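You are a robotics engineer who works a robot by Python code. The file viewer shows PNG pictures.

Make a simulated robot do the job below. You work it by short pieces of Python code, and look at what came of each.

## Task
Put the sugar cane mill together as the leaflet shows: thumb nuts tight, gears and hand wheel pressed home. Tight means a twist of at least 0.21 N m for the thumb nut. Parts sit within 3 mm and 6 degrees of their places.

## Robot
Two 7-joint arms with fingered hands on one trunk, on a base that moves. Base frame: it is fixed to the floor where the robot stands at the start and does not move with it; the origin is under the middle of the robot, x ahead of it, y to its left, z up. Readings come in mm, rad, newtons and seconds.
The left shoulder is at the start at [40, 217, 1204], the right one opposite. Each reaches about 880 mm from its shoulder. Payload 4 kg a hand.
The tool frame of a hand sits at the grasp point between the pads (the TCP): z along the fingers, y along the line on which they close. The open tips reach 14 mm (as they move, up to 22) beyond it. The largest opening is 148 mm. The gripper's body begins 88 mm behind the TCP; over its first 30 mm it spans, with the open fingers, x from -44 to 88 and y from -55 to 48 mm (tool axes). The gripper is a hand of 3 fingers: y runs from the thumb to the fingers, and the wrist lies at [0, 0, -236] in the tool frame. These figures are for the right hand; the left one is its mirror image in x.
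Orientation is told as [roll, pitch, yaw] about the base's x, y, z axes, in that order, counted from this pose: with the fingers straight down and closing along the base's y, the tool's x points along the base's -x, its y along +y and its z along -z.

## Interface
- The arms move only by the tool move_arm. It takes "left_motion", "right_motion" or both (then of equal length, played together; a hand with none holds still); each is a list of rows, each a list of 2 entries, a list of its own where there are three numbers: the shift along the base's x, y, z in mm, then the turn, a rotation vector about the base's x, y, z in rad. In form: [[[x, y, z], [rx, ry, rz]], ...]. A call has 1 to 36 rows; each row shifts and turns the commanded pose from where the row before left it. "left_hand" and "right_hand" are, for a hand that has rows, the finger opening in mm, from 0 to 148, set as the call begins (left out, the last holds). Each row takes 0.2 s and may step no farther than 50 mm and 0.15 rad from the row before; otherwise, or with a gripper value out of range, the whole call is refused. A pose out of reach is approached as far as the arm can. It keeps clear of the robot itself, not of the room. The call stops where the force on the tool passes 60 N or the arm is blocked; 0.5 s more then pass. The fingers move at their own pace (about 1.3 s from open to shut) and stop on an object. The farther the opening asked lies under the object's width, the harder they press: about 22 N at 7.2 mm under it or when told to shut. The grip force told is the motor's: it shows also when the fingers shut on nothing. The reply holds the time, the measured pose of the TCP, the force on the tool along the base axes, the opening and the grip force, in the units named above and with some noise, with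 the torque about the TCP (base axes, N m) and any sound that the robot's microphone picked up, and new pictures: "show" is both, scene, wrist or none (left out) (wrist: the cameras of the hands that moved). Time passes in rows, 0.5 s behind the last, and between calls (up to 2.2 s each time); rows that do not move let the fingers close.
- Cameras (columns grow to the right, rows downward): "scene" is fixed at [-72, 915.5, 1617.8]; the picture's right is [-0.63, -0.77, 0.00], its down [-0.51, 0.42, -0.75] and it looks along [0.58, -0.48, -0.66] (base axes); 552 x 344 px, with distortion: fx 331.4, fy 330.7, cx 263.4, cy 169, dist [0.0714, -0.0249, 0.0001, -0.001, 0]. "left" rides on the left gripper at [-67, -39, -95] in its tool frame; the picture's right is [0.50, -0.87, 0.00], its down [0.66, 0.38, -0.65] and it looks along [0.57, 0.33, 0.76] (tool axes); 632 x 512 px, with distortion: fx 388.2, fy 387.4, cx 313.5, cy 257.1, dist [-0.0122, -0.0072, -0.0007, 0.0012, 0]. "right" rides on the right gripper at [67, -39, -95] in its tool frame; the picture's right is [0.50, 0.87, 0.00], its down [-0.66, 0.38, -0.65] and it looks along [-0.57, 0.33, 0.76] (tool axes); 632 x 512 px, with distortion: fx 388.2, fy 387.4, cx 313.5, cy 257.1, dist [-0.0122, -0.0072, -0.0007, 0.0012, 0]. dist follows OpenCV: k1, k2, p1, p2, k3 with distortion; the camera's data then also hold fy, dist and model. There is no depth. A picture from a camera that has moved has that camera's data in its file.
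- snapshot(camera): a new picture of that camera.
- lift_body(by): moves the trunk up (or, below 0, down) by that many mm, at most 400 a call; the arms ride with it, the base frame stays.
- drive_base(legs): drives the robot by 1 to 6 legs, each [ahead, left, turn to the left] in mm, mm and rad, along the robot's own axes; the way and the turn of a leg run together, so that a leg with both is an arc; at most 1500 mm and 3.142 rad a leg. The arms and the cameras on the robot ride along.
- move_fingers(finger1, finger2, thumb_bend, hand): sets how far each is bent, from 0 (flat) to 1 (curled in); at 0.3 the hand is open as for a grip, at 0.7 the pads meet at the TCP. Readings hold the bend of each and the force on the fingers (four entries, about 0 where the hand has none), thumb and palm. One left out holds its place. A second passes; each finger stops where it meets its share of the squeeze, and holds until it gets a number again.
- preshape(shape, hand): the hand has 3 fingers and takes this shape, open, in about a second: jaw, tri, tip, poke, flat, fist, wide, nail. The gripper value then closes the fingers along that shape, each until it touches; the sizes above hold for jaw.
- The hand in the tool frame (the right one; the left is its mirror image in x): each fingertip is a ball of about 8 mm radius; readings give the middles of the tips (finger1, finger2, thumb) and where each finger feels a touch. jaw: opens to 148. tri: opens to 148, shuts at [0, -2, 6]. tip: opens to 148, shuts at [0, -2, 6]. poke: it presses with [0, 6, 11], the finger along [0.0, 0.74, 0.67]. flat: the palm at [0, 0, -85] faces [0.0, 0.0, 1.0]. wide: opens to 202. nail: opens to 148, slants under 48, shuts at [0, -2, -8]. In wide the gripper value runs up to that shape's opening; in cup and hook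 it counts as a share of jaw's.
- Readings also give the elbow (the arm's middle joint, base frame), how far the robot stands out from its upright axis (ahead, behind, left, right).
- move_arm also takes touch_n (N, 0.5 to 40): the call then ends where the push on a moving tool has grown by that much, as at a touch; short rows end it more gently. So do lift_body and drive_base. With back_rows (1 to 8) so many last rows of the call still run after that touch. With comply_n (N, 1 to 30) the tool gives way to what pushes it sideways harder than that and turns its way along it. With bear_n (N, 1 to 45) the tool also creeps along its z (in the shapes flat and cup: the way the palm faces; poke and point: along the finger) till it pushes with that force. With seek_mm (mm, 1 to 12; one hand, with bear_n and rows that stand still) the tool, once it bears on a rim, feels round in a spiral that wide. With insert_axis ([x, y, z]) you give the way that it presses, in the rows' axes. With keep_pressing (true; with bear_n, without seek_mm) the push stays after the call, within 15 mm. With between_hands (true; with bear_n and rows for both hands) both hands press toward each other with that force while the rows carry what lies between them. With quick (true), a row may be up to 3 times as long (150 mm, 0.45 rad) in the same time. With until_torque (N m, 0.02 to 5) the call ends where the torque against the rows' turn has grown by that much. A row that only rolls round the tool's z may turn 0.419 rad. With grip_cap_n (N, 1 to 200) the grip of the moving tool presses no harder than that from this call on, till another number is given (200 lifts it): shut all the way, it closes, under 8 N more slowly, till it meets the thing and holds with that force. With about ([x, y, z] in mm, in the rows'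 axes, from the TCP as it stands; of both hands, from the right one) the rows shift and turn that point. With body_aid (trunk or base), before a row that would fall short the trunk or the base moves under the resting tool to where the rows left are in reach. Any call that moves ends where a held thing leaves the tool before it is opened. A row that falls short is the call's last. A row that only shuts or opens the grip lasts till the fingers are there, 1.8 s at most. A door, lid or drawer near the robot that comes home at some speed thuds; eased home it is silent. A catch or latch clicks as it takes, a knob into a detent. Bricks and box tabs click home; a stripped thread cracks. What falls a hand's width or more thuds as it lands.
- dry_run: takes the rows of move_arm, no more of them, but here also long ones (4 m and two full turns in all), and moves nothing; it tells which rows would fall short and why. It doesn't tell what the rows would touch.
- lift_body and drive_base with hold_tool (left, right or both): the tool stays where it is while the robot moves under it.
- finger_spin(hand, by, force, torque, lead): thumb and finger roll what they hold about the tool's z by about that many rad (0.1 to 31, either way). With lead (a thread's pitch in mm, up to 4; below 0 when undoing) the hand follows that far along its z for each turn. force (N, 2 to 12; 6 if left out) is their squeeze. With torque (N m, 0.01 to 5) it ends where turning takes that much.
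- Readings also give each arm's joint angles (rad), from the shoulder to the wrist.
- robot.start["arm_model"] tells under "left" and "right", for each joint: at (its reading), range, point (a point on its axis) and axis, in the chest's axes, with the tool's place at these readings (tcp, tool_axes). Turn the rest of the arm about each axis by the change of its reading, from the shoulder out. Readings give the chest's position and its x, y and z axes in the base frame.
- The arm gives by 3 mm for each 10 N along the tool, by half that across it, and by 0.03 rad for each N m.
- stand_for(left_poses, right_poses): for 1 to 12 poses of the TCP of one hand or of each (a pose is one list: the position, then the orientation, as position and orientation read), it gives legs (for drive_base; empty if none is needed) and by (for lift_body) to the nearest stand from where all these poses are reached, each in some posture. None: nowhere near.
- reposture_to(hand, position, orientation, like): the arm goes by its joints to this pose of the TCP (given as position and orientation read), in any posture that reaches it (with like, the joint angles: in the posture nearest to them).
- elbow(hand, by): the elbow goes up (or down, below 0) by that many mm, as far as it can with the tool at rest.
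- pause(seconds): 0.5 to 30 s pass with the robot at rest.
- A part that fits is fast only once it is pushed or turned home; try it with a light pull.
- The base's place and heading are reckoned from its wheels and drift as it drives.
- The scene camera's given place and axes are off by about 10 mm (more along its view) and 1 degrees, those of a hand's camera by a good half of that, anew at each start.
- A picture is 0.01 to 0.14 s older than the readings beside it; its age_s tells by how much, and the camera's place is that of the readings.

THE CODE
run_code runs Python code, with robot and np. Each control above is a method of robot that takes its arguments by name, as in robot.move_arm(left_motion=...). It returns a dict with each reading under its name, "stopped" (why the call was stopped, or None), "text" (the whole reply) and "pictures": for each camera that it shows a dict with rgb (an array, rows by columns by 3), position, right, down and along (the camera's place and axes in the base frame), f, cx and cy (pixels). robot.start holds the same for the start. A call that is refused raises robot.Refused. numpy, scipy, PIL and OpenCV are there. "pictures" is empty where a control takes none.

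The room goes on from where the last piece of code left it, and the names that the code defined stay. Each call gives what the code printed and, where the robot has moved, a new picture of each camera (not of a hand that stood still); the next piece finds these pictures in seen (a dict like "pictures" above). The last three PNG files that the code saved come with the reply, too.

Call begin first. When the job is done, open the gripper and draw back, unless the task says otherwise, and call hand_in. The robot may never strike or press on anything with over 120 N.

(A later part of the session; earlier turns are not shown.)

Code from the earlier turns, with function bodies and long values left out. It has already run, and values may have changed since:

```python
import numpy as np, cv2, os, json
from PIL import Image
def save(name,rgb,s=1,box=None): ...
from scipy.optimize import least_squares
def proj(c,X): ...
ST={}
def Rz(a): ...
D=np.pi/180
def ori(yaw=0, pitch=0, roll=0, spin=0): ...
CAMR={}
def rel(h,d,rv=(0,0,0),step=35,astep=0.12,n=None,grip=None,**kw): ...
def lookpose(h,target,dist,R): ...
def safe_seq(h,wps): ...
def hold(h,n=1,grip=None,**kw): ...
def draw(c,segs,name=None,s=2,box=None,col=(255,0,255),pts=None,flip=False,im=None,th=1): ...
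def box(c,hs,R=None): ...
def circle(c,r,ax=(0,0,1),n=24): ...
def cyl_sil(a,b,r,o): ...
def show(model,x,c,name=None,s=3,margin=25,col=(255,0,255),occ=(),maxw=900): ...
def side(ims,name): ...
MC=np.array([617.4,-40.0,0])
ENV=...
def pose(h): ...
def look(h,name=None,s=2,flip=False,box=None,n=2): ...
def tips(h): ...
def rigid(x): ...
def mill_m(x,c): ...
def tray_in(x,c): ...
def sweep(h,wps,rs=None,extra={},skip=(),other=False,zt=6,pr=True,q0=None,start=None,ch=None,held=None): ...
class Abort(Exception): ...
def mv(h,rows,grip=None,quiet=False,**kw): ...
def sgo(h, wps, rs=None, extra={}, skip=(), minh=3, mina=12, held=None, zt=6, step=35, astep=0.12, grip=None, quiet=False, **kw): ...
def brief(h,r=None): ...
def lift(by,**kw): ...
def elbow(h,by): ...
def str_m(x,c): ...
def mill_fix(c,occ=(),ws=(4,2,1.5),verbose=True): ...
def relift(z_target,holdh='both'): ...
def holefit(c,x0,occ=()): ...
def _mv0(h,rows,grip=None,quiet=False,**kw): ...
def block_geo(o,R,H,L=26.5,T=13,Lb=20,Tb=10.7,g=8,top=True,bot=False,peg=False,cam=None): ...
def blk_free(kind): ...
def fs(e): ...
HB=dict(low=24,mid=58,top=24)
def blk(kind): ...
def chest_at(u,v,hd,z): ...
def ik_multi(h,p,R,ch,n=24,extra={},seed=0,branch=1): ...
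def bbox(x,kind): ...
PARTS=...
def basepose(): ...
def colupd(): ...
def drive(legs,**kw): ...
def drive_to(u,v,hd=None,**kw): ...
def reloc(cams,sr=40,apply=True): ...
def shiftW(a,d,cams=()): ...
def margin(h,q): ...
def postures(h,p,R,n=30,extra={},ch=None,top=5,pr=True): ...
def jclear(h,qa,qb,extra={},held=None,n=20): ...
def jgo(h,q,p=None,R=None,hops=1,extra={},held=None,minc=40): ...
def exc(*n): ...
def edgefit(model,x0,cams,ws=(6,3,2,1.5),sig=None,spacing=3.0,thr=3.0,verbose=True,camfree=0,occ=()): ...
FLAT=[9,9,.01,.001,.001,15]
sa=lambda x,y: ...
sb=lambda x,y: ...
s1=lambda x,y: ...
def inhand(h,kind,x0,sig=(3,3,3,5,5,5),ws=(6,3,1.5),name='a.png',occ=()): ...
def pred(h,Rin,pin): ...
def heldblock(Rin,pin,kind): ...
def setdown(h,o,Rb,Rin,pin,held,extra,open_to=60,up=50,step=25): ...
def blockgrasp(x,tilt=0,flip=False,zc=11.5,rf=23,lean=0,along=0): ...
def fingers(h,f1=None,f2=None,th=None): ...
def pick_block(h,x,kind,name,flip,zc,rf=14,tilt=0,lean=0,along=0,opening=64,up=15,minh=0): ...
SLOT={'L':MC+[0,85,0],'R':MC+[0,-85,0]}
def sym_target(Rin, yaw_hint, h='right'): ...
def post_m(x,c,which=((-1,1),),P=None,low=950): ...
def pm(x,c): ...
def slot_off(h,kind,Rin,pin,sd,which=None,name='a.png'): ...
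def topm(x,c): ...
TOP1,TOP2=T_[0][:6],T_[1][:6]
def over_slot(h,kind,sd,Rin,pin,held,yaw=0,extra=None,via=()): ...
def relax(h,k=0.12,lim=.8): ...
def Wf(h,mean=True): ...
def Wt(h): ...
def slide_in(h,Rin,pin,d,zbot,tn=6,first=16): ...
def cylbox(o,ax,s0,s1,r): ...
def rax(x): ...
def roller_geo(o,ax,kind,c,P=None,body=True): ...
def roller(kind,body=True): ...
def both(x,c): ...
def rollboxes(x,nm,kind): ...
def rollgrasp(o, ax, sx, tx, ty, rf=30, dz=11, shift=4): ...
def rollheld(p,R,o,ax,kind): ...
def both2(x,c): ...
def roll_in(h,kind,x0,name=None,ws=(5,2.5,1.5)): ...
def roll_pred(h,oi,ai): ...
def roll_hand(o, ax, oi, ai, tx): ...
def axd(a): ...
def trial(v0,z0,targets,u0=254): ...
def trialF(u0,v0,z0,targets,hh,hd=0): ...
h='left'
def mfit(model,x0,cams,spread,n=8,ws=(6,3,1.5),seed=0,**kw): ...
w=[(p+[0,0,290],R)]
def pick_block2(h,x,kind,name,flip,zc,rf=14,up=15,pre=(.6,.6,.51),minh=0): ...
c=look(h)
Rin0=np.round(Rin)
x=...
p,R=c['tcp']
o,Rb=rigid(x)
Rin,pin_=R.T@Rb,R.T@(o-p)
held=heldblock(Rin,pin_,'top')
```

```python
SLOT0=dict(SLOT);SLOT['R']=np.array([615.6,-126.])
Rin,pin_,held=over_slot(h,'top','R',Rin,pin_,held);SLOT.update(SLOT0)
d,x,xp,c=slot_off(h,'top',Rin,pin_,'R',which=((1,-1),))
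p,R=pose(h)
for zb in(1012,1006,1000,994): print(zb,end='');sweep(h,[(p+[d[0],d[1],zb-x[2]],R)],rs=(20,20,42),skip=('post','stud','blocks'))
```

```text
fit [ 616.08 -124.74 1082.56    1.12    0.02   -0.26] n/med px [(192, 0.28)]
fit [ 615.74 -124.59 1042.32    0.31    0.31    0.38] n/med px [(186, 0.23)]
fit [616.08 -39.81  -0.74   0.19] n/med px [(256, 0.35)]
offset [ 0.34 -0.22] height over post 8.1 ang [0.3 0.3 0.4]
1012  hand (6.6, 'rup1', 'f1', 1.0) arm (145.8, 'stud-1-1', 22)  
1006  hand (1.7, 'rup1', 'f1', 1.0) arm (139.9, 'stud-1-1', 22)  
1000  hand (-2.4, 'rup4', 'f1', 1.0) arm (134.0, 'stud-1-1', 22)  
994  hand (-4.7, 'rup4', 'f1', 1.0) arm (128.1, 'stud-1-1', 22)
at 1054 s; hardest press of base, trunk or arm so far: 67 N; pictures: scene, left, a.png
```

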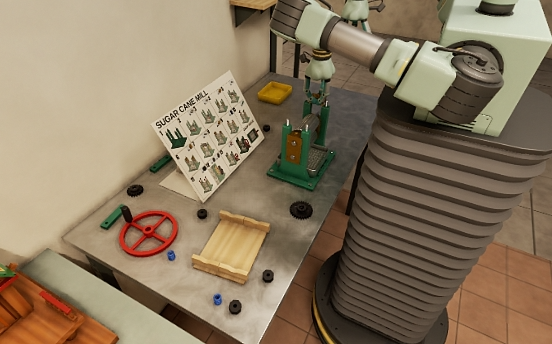

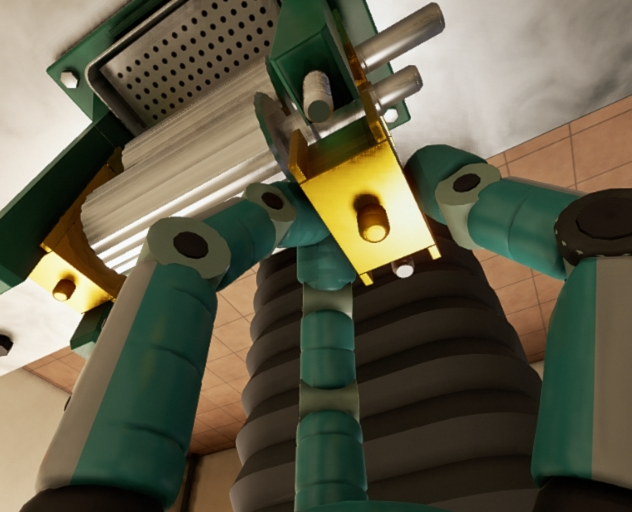

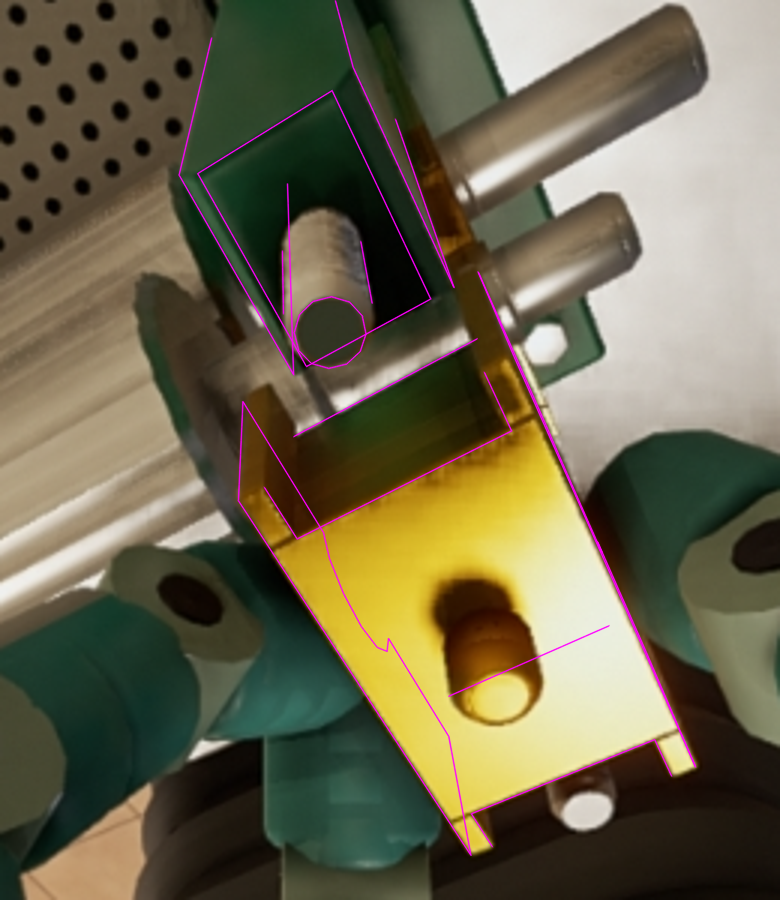

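```python
ok=slide_in(h,Rin,pin_,[.4,-.2],1006)
if ok:
    fingers(h,.625,.625,.51);brief(h)
    r=rel(h,[0,0,30],step=6,touch_n=6,quiet=True);r=rel(h,[0,0,70],step=15,touch_n=8,quiet=True)
    sgo(h,[([640,-130,1130],ori(-30))],grip=120,extra=PARTS,quiet=True)
    c=look(h,'a.png');dm=mill_fix(c)
    x=edgefit(blk('top'),[617.4,-125,983,0,0,0],[c],ws=(4,2,1.5),sig=[1,1,10,1,1,1],occ=mill_m([*MC,0],c)[1],spacing=1.2)
    show(blk('top'),x,c,'b.png',s=4)
```

```text
z [ 616.2 -124.6 1022.7] F [ 1.  -0.2 -1.6] T [ 0.02 -0.01  0.04]
z [ 616.3 -124.6 1005.6] F [ 1.   0.1 -2. ] T [ 0.01 -0.02 -0.01]
  tips r [30.6 23.4 43. ] z [6.9 5.6 4.7] bend [0.57, 0.62, 0.5] {'left_touch': [[-22.6, 23.3, 16.0], None, None]}
l t=1062 p=[ 613.2 -108.3 1023. ] o=[-1.2  1.   1.5] F=[-0.  -0.1 -0.3] T=[ 0.02 -0.04  0.  ] gap=51.6 gf=0.3 ff=[0.5 0.1 0.  0. ] q=[ 1.72 -0.08 -1.98  1.64 -1.8   1.33 -0.3 ]
fit [616.08 -38.48  -1.25   0.09] n/med px [(364, 0.35)]
fit [ 618.03 -125.71  987.61   -0.68   -0.04   -0.02] n/med px [(154, 0.22)]
at 1069 s; hardest press of base, trunk or arm so far: 67 N; pictures: scene, left, a.png, b.png
```

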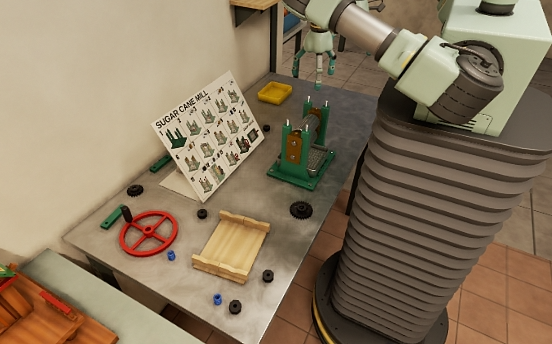

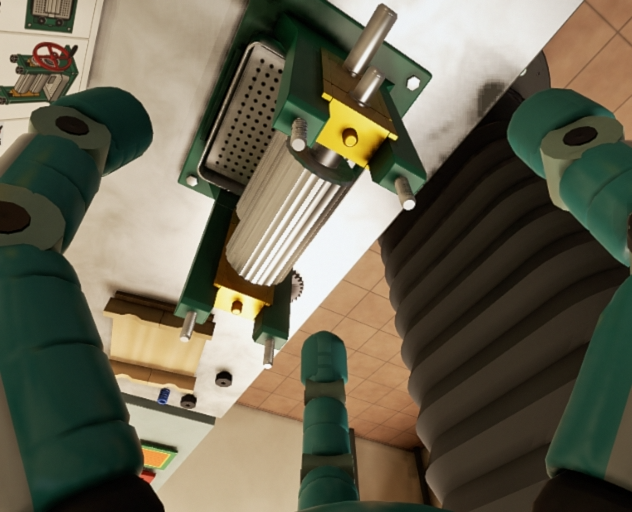

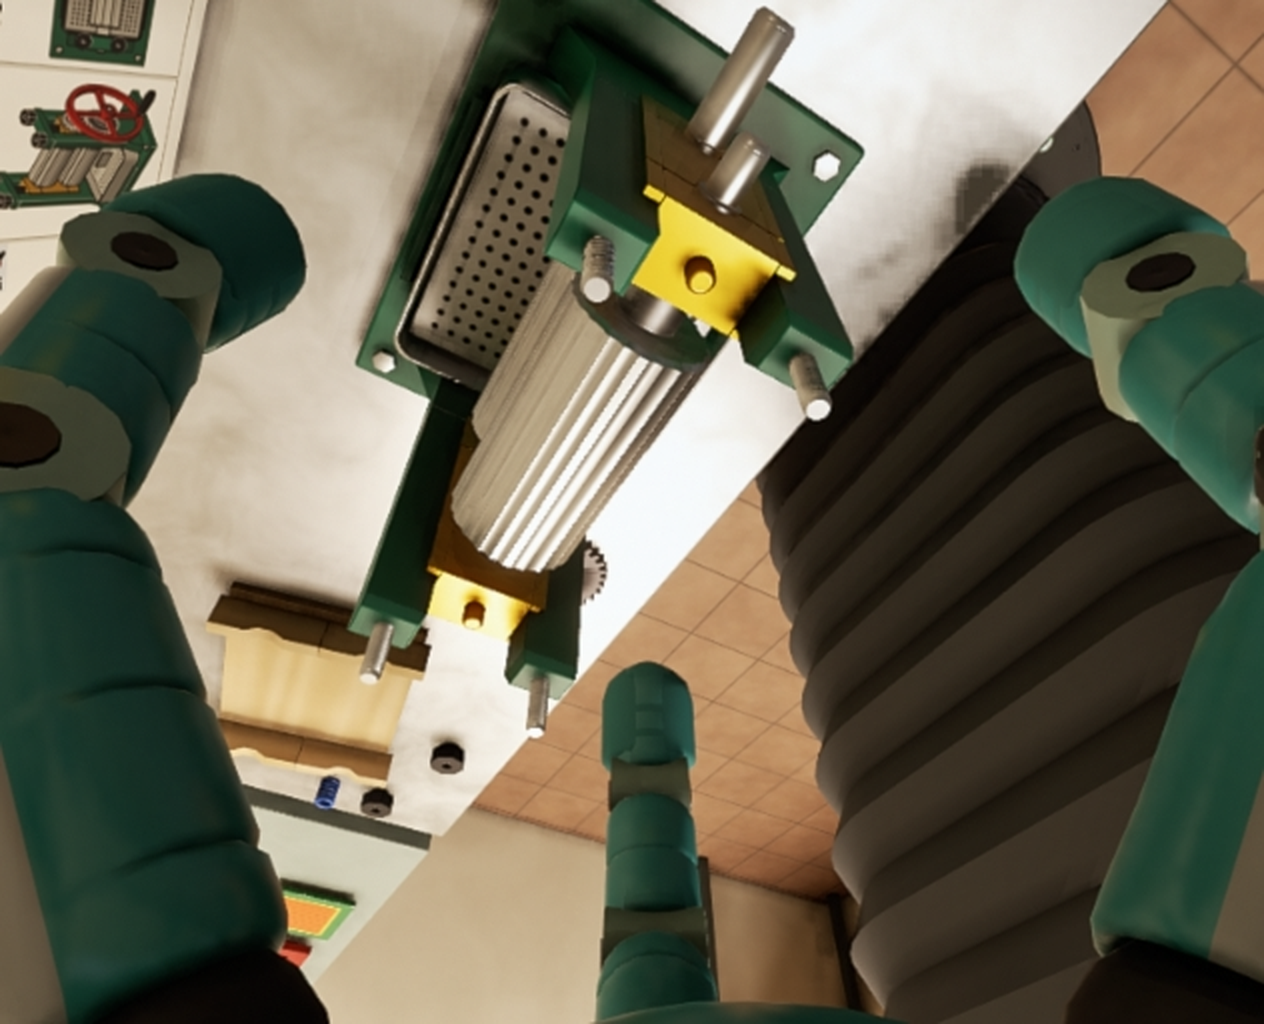

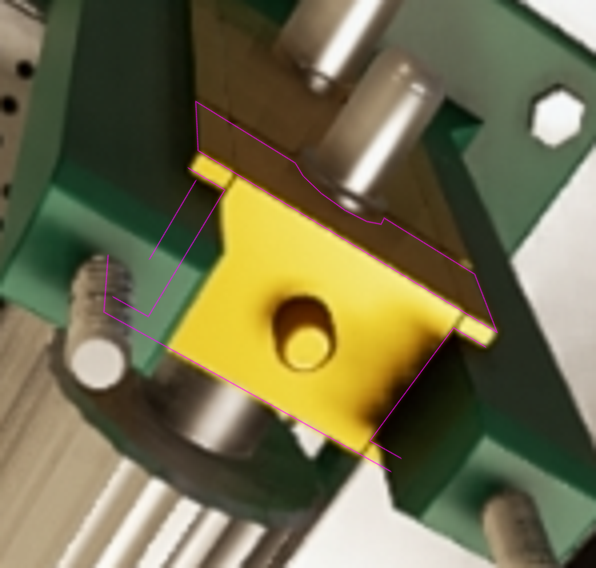

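```python
sgo('left',[([620,100,1150],ori(60)),([620,330,1130],ori(150))],extra=PARTS,quiet=True)
R=ori(0,0,35,55);pl=lookpose('right',[617,-138,975],230,R);print(pl,R@CAMR['right'][:,2])
sgo('right',[(pl,R)],extra=PARTS)
c=look('right','a.png');dm=mill_fix(c)
P_=proj(c,np.array([[617,-138,965.]]))[0].astype(int);save('b.png',c['rgb'][::-1,::-1],4,(632-P_[0]-110,512-P_[1]-130,632-P_[0]+110,512-P_[1]+130))
```

```text
[ 610.645 -242.597  998.274] [ 0.057  0.967 -0.246]
r t=1079 p=[ 611.5 -242.3  997.9] o=[ 21.9 -28.   49.3] F=[-0.3 -0.2 -0.4] T=[-0.    0.02 -0.02] gap=147.2 gf=0.1 ff=[0.1 0.1 0.1 0. ] q=[ 1.24  1.21 -1.6   1.99 -1.6   1.04  0.95]
fit [616.35 -38.07   0.03  -0.01] n/med px [(299, 0.4)]
at 1079 s; hardest press of base, trunk or arm so far: 67 N; pictures: scene, right, left, a.png, b.png
```

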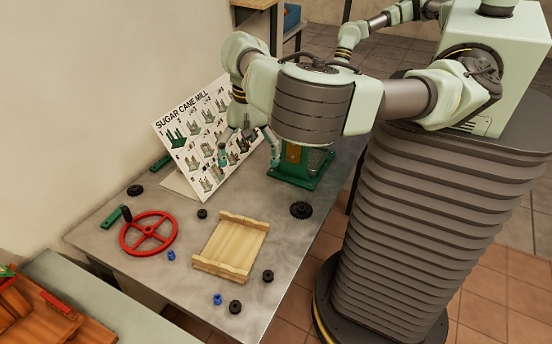

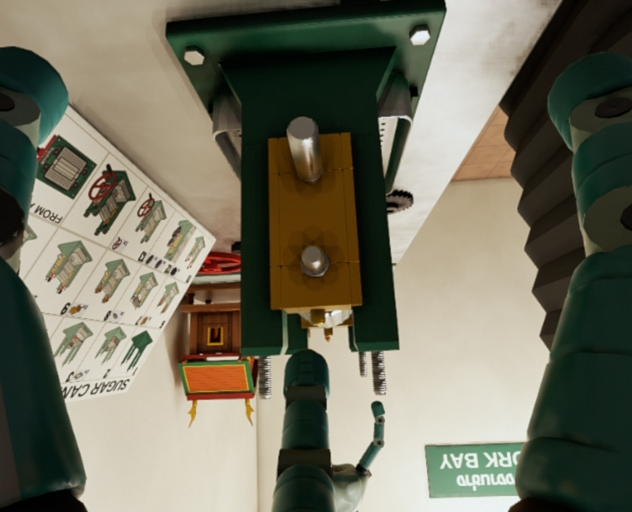

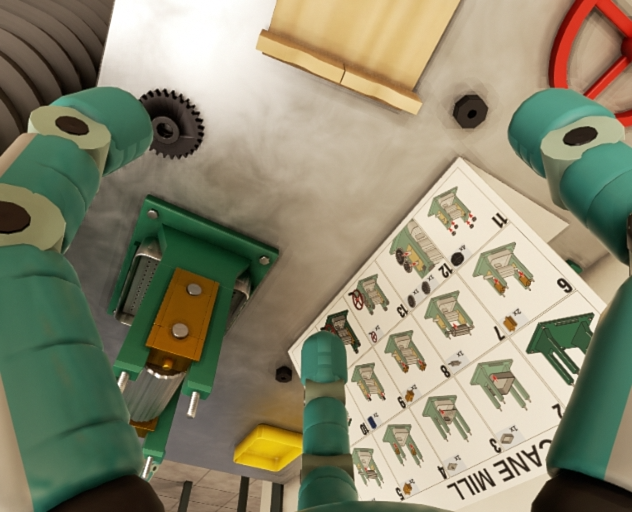

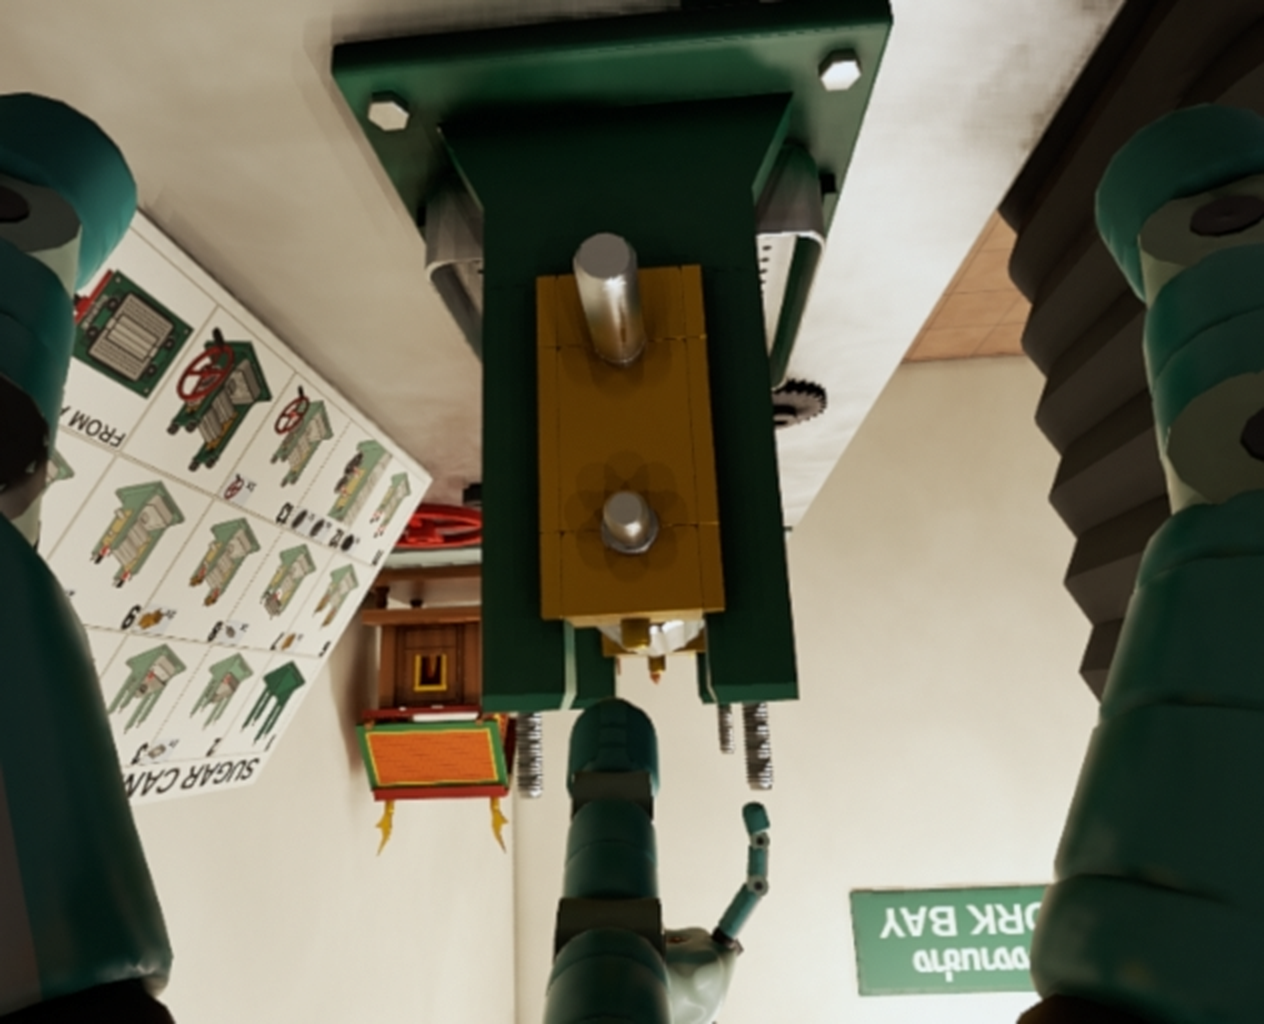

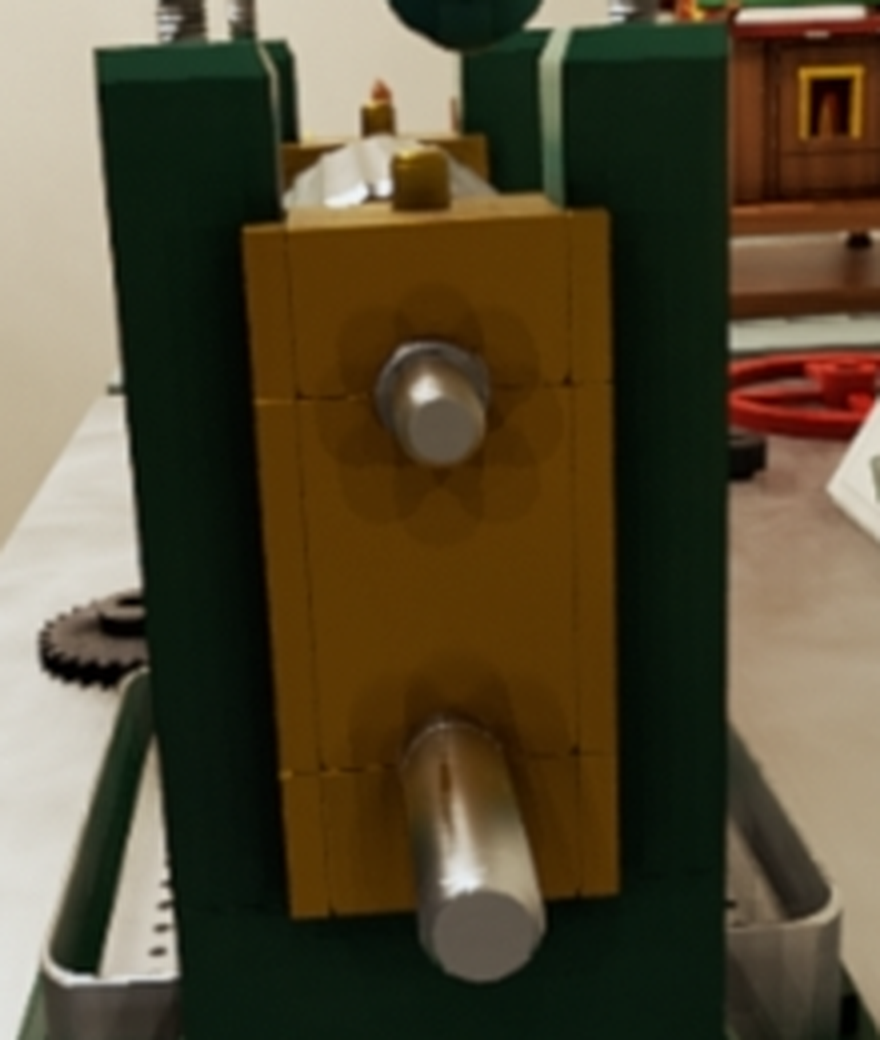

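```python
cside=c
p,R=pose('right');sgo('right',[(p+[0,-50,10],R)],quiet=True)
for sd in'LR': ENV['blocks'+sd]=box([617.4,SLOT[sd][1],954],[26,13.4,53.5]);ENV['peg'+sd]=box([617.4,SLOT[sd][1],1012],[4,4,4.5])
lift(-100,hold_tool='both');colupd();h='left'
w=[([770,510,900],ori(150))];sweep(h,w+[([773,513,846],ori(150))],rs=(30,30,30),extra=exc('spr1'));print(sweep.q)
sgo(h,w,grip=90,extra=PARTS);cs1=look(h,'a.png')
sgo(h,[([745,500,900],ori(60))],extra=PARTS);cs2=look(h,'b.png')
```

```text
chest [ 205.  -18. 1225.] [-396.0, 110.0] None
  hand (30.7, 'supA', 'f1', 1.0) arm (115.7, 'house', 8)  
  hand (7.4, 'supA', 'f1', 1.0) arm (115.2, 'house', 22)  
[ 1.409  0.646 -2.048  0.43  -1.503  1.449  0.322]
l t=1085 p=[769.9 509.3 898.4] o=[  0.1  -0.1 150.3] F=[ 0.4 -0.2 -0.2] T=[-0.01 -0.03  0.  ] gap=89.5 gf=0.1 ff=[0. 0. 0. 0.] q=[ 1.58  0.78 -2.07  0.74 -1.61  1.48  0.49]
l t=1088 p=[744.5 500.  900.1] o=[ 0.1  0.3 59.8] F=[-0.2 -0.8  0.2] T=[-0.04 -0.02  0.02] gap=89.5 gf=0.0 ff=[0. 0. 0. 0.] q=[ 1.64  0.89 -2.09  1.   -1.67  1.44 -0.93]
at 1088 s; hardest press of base, trunk or arm so far: 67 N; pictures: scene, right, left, a.png, b.png
```

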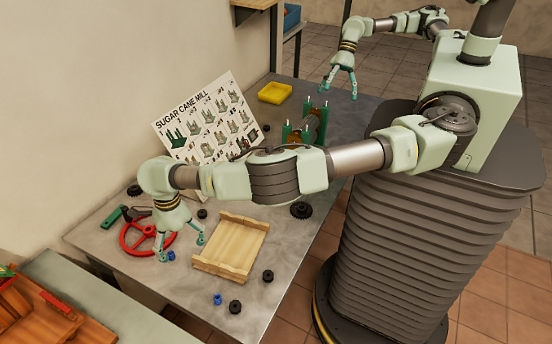

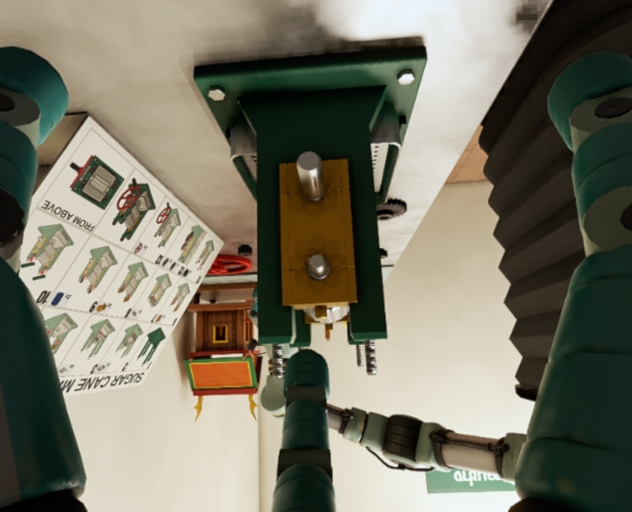

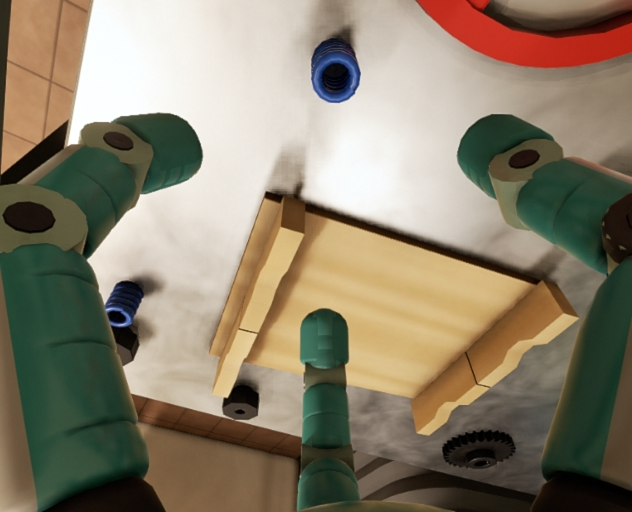

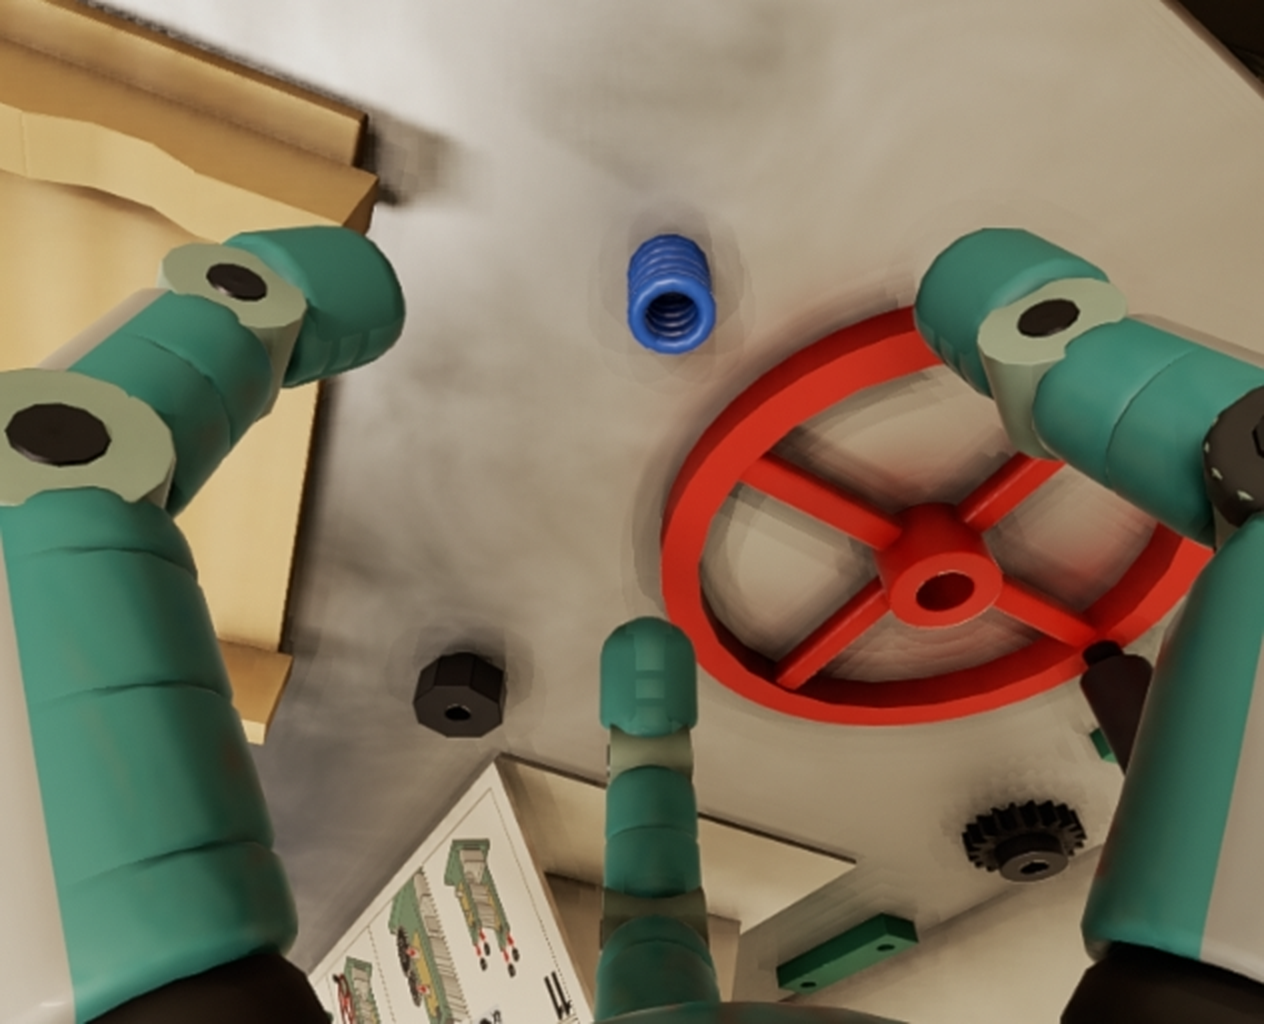

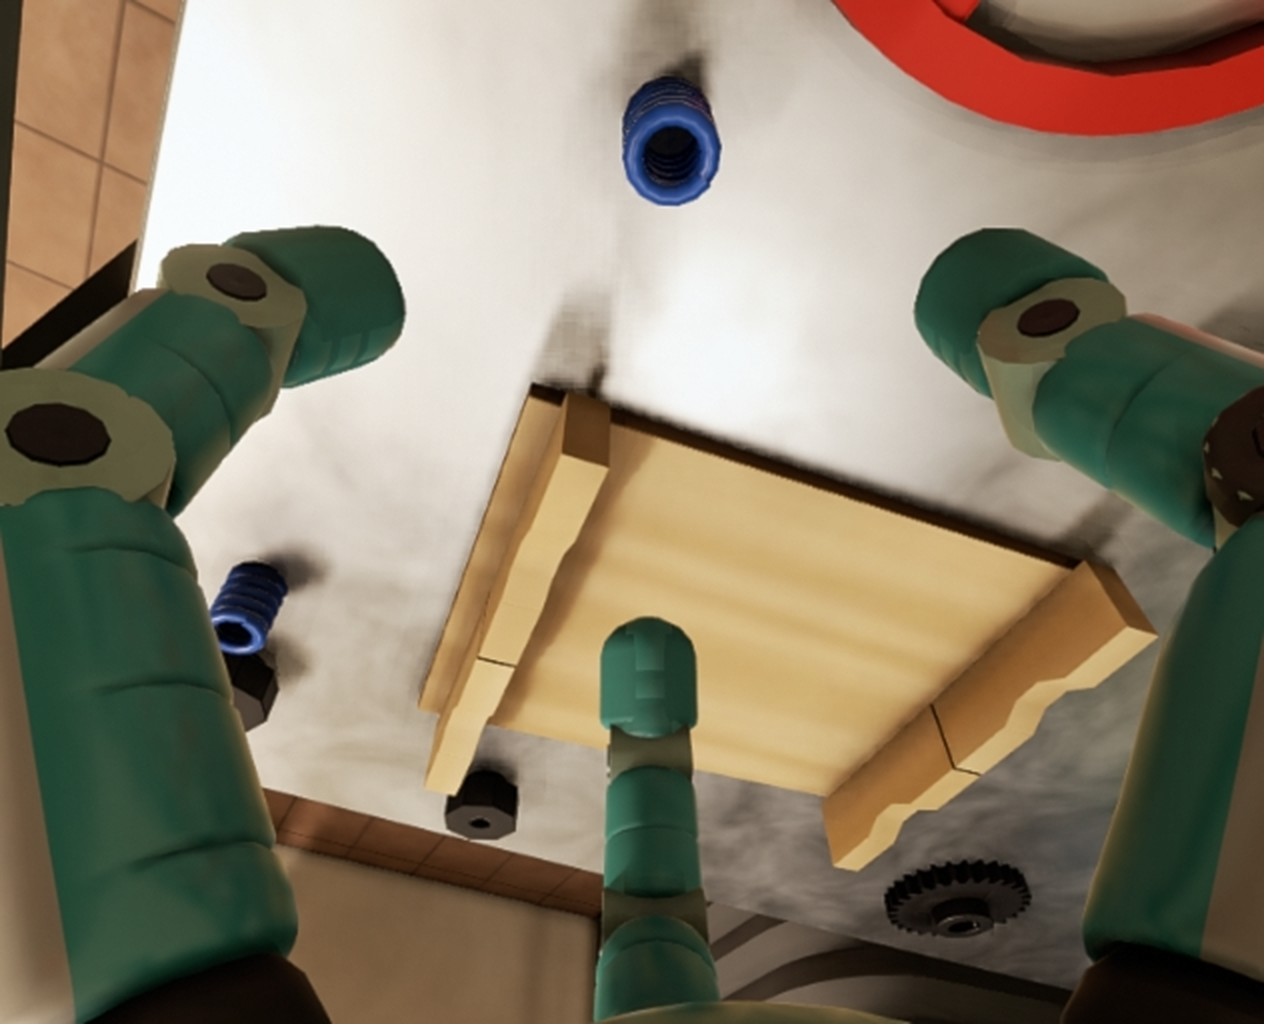

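```python
import cv2
def bluemask(c,center,rad,up=4):
    x0,y0=int(max(center[0]-rad,0)),int(max(center[1]-rad,0));im=c['rgb'][y0:int(center[1]+rad),x0:int(center[0]+rad)].astype(np.float32)
    im=cv2.resize(im,None,fx=up,fy=up,interpolation=cv2.INTER_CUBIC);b=(im[...,2]-np.maximum(im[...,0],im[...,1]))/(im.sum(2)+40)
    m=(b>0.055).astype(np.uint8);n,lab,st,cen=cv2.connectedComponentsWithStats(m)
    k=1+np.argmax(st[1:,4]);ys,xs=np.nonzero(lab==k);return np.c_[(xs+.5)/up-.5+x0,(ys+.5)/up-.5+y0]
ANG=np.arange(0,360,10)*D;DIRS=np.c_[np.cos(ANG),np.sin(ANG)]
def spring_pts(o,ax,Rr,H,w=1.9):
    a=np.cross(ax,[1,0,0.]);a/=np.linalg.norm(a);b=np.cross(ax,a);t=np.arange(0,360,6)*D;ring=np.outer(np.cos(t),a)+np.outer(np.sin(t),b);out=[]
    for ph in np.arange(0,91,15)*D:
        r=Rr-w+w*np.cos(ph);out+=[o+ring*r+ax*(H-w+w*np.sin(ph)),o+ring*r+ax*(w-w*np.sin(ph))]
    return np.vstack(out)
def supres(c,obs,P_): return (proj(c,P_)@DIRS.T).max(0)-(obs@DIRS.T).max(0)
up_=np.array([0,0,1.])
obs=[bluemask(c,proj(c,np.array([[773,513,835.]]))[0],60) for c in(cs1,cs2)]
f=lambda x:np.concatenate([supres(c,o,spring_pts(np.array([x[0]+s*x[4],x[1]+s*x[5],821]),up_,x[2],x[3])) for c,o,s in zip((cs1,cs2),obs,(1,-1))]+[x[4:]/1.])
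s=least_squares(f,[773,513,9,28,0,0],loss='soft_l1',f_scale=.5);print(s.x,np.abs(s.fun).mean())
SPR=s.x[2:4].copy()
for c,sg in((cs1,1),(cs2,-1)): pass
o=np.array([s.x[0]+s.x[4],s.x[1]+s.x[5],821]);draw(cs1,circle(o+[0,0,SPR[1]-1.9],SPR[0])+circle(o+[0,0,SPR[1]-1.9],5.2)+circle(o+[0,0,1.9],SPR[0]),'a.png',s=8,box=(290,100,380,190));
```

```text
[773.575 512.557   9.238  25.007  -0.093   0.209] 0.31336917335663
at 1088 s; hardest press of base, trunk or arm so far: 67 N; pictures: a.png
```

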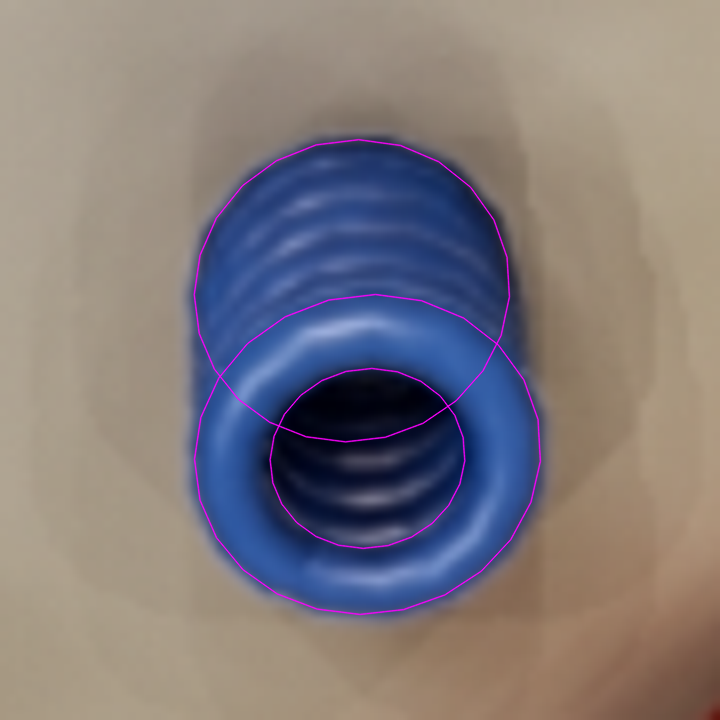

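```python
def spring_m(x,c):
    o,R=rigid(np.r_[x[:5],0]);ax=R[:,2];H=25.3;w=1.95
    sg=circle(o+ax*(H-w),9.15,ax,n=20)+circle(o+ax*(H-w),5.15,ax,n=14)+circle(o+ax*w,9.1,ax,n=20)+cyl_sil(o+ax*3,o+ax*(H-3),9.05,c['position'])
    a=R[:,0];oc=[box(o+ax*(H-w-1.2)/2+ax*.6,[8.3*.955,8.3*.3,(H-w-2.4)/2],R@Rz(t*D)) for t in range(0,180,30)]
    return sg,oc
def pick_spring(h,x0,name,yaw=120):
    R=ori(yaw);sgo(h,[([x0[0],x0[1],880],R)],grip=44,extra=PARTS,quiet=True);hold(h,1,quiet=True)
    c=look(h);x=edgefit(spring_m,[*x0,821,0,0],[c],ws=(8,4,2,1.5),sig=[3,3,1,.01,.01],spacing=1.2,thr=2);im=show(spring_m,x,c,s=4,maxw=450)
    r=sgo(h,[([x[0],x[1],862],R),([x[0],x[1],x[2]+25.5],R)],grip=34,extra=exc(name),step=5,touch_n=3,quiet=True,minh=1)
    hold(h,1,0,quiet=True,grip_cap_n=10);hold(h,3);tips(h)
    rel(h,[0,0,30],step=5,quiet=True);hold(h,2);tips(h)
    c=look(h);p,R=c['tcp'];x=edgefit(spring_m,[p[0],p[1],p[2]-25.5,0,0],[c],ws=(6,3,1.5),sig=[2,2,2,4,4],spacing=1.,thr=2)
    side([im,show(spring_m,x,c,s=4,maxw=450)],'a.png');PARTS.pop(name,None)
    o,Rs=rigid(np.r_[x,0]);print('in hand',(R.T@(o-p)).round(1),(R.T@Rs[:,2]).round(3));return R.T@(o-p),R.T@Rs[:,2]
oi,ai=pick_spring(h,[773.6,512.6],'spr1')
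```

```text
fit [773.63 513.02 821.98   0.     0.  ] n/med px [(110, 0.38)]
  hand (9.7, 'wheel', 'th', 1.0) arm (115.1, 'house', 22) other 480 
  hand (-1.8, 'wheel', 'th', 1.0) arm (115.1, 'house', 22) other 477 
every row is in reach
Traceback (most recent call last):
  File "code191", line 15, in <module>
    oi,ai=pick_spring(h,[773.6,512.6],'spr1')
          ~~~~~~~~~~~^^^^^^^^^^^^^^^^^^^^^^^^
  File "code191", line 9, in pick_spring
    r=sgo(h,[([x[0],x[1],862],R),([x[0],x[1],x[2]+25.5],R)],grip=34,extra=exc(name),step=5,touch_n=3,quiet=True,minh=1)
  File "code70", line 50, in sgo
    sweep(h,wps,rs,extra,skip,True,zt,held=held);print(t);raise Abort('path not clear')
                                                          ^^^^^^^^^^^^^^^^^^^^^^^^^^^^^
Abort: path not clear
at 1092 s; hardest press of base, trunk or arm so far: 67 N; pictures: scene, left
```

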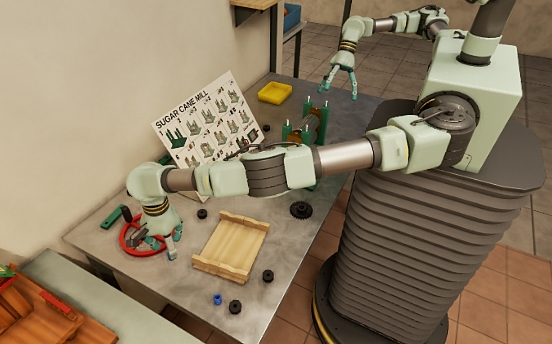

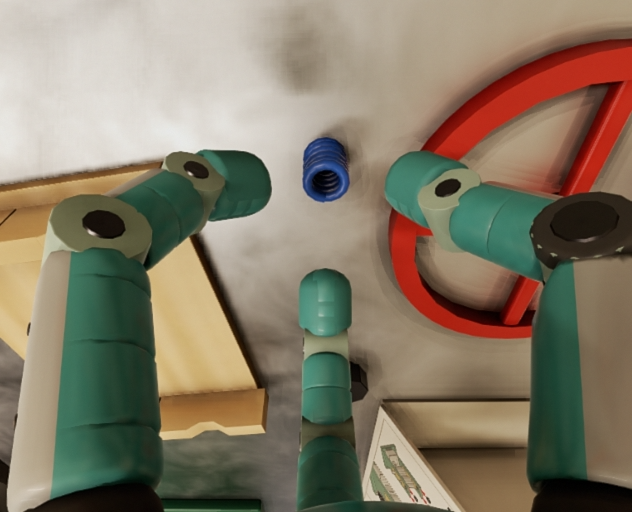

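```python
def discboxes(nm,u,v,r,z0,z1,n=6): return {f'{nm}{i}':box([u,v,(z0+z1)/2],[r,r*np.tan(np.pi/2/n),(z1-z0)/2],Rz(i*np.pi/n)) for i in range(n)}
del PARTS['wheel'];PARTS.update(discboxes('wheel',891,479,84,821,840))
oi,ai=pick_spring(h,[773.6,512.8],'spr1')
```

```text
fit [774.06 513.14 822.     0.     0.  ] n/med px [(112, 0.38)]
l t=1097 p=[774.1 513.2 847.6] o=[  0.5  -0.2 120.1] F=[ 0.8  0.2 -0.4] T=[ 0.01 -0.01  0.02] gap=15.9 gf=10.0 ff=[8.9 9.3 8.6 0. ] q=[ 1.42  0.68 -2.    0.5  -1.58  1.46 -0.16]
  tips r [14.4 14.9 15. ] z [4.8 5.9 5.3] bend [0.66, 0.67, 0.65] {'left_touch': [[-8.0, 4.9, 5.0], [8.5, 5.5, 5.9], [0.4, -9.3, 5.1]]}
l t=1099 p=[773.7 513.3 877.6] o=[  0.5  -0.1 120.1] F=[ 0.1 -0.1 -0.5] T=[ 0.   -0.02 -0.03] gap=16.0 gf=10.2 ff=[9.6 9.6 8.  0. ] q=[ 1.51  0.73 -2.02  0.62 -1.61  1.48 -0.1 ]
  tips r [14.4 14.5 14.6] z [4.8 6.1 4.3] bend [0.66, 0.67, 0.65] {'left_touch': [[-7.5, 6.4, 5.4], [7.8, 5.0, 6.2], [0.3, -8.7, 4.8]]}
fit [772.64 514.26 853.22   0.39  -0.22] n/med px [(50, 0.31)]
in hand [-1.2 -0.  24.4] [ 0.002  0.015 -1.   ]
at 1099 s; hardest press of base, trunk or arm so far: 67 N; pictures: scene, left, a.png
```

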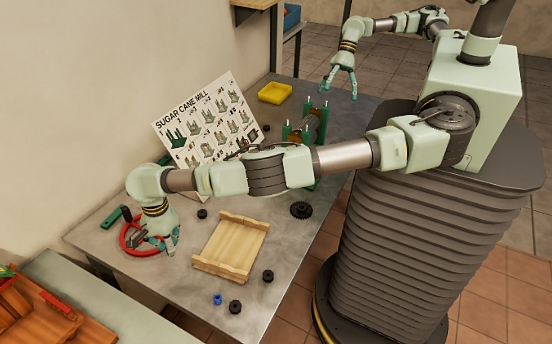

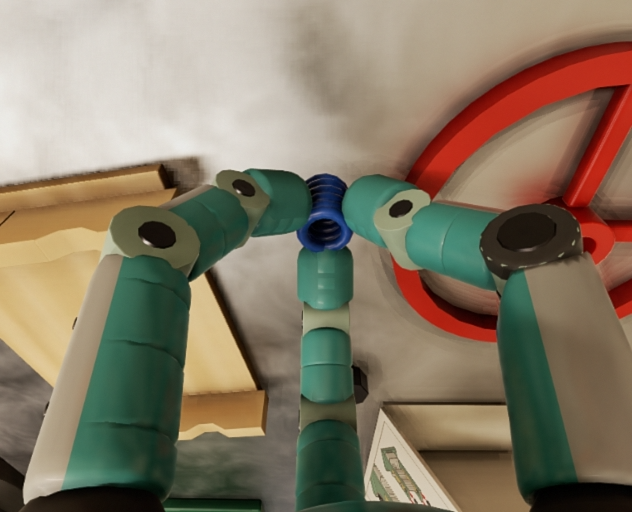

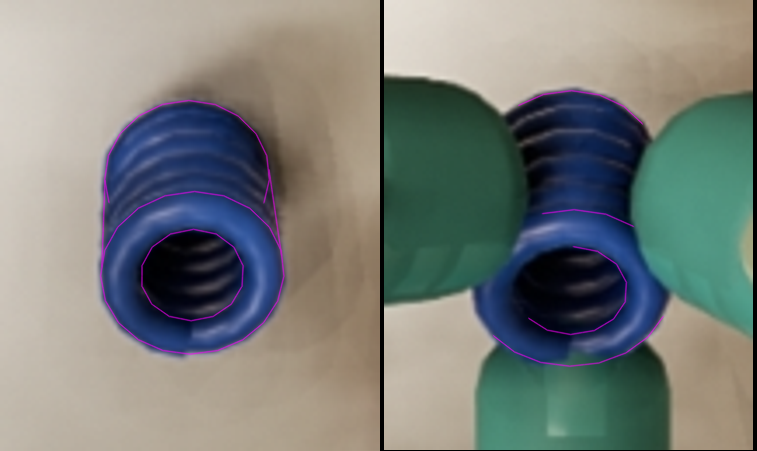

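```python
def peg_m(x,c):
    o=np.array(x[:3]);sg=circle(o+[0,0,8.8],2.9,n=12)+circle(o+[0,0,0.2],4,n=12)+cyl_sil(o+[0,0,.5],o+[0,0,7],4,c['position'])
    for s in(-1,1): sg+=[[o+[-26,s*13.4,0],o+[26,s*13.4,0]],[o+[s*20,-10.7,0],o+[s*20,10.7,0]]]
    oc=[box(o+[0,0,4],[2.8,2.8,3.9])]+[box([o[0]+s*32.8,o[1],935],[12,10,99]) for s in(-1,1)]+[box([o[0]+s*33,o[1],1047],[4,4,12]) for s in(-1,1)]
    return sg,oc
def spring_over(h,sd,oi,ai,zb,name='a.png',x0=None):
    c=look(h);p,R=c['tcp'];a=R@ai
    xs=edgefit(spring_m,[*(p+R@oi),-a[1]/D,a[0]/D],[c],ws=(3,1.5),sig=[1.5,1.5,1.,3,3],spacing=1.,thr=2)
    xp=edgefit(peg_m,x0 if x0 is not None else [616.5,SLOT[sd][1],1006],[c],ws=(6,3,1.5),sig=[3,3,1.],spacing=1.,thr=2,occ=spring_m(xs,c)[1])
    P_=proj(c,np.array([xp]))[0].astype(int)
    draw(c,spring_m(xs,c)[0]+peg_m(xp,c)[0],name,s=5,box=(P_[0]-90,max(P_[1]-70,0),P_[0]+90,P_[1]+130));print('offset',(xp-xs[:3]).round(2));return xs,xp,c
R=ori(120);heldS=np.array([[*(oi+ai*t),9] for t in(8,16)])
lift(60,hold_tool='both');colupd()
w=[([770,510,1000],R),([617,200,1130],R),([617,-125,1130],R),([617,-125,1068],R)]
sweep(h,w+[([617,-125,1040],R)],extra=PARTS,other=True,held=heldS)
sgo(h,w,extra=PARTS,held=heldS,step=30);hold(h,2,quiet=True)
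xs,xp,c=spring_over(h,'R',oi,ai,0)
```

```text
chest [ 207.  -18. 1286.] [-456.0, 50.0] None
  hand (30.5, 'table', 'held', 0.0) arm (113.5, 'house', 22) other 467 
  hand (78.2, 'house', 'cam', 0.0) arm (118.0, 'house', 22) other 376 
  hand (51.5, 'stud-1-1', 'held', 1.0) arm (174.6, 'house', 8) other 91 
  hand (5.2, 'stud-1-1', 'f1', 1.0) arm (183.4, 'stud-1-1', 22) other 52 
  hand (-3.1, 'post-1-1', 'f1', 1.0) arm (155.6, 'stud-1-1', 22) other 40 
l t=1109 p=[ 617.2 -126.7 1067.6] o=[  0.1   0.1 119.5] F=[-0.   0.4 -0.6] T=[ 0.    0.   -0.02] gap=15.5 gf=9.8 ff=[8.5 9.5 7.9 0.1] q=[ 1.85 -0.1  -1.83  1.59 -1.74  1.52  1.65]
fit [ 616.65 -126.19 1043.96   -0.45   -0.39] n/med px [(54, 0.34)]
fit [ 617.28 -126.31 1006.9 ] n/med px [(122, 0.54)]
offset [  0.63  -0.12 -37.06]
at 1109 s; hardest press of base, trunk or arm so far: 67 N; pictures: scene, left, a.png
```

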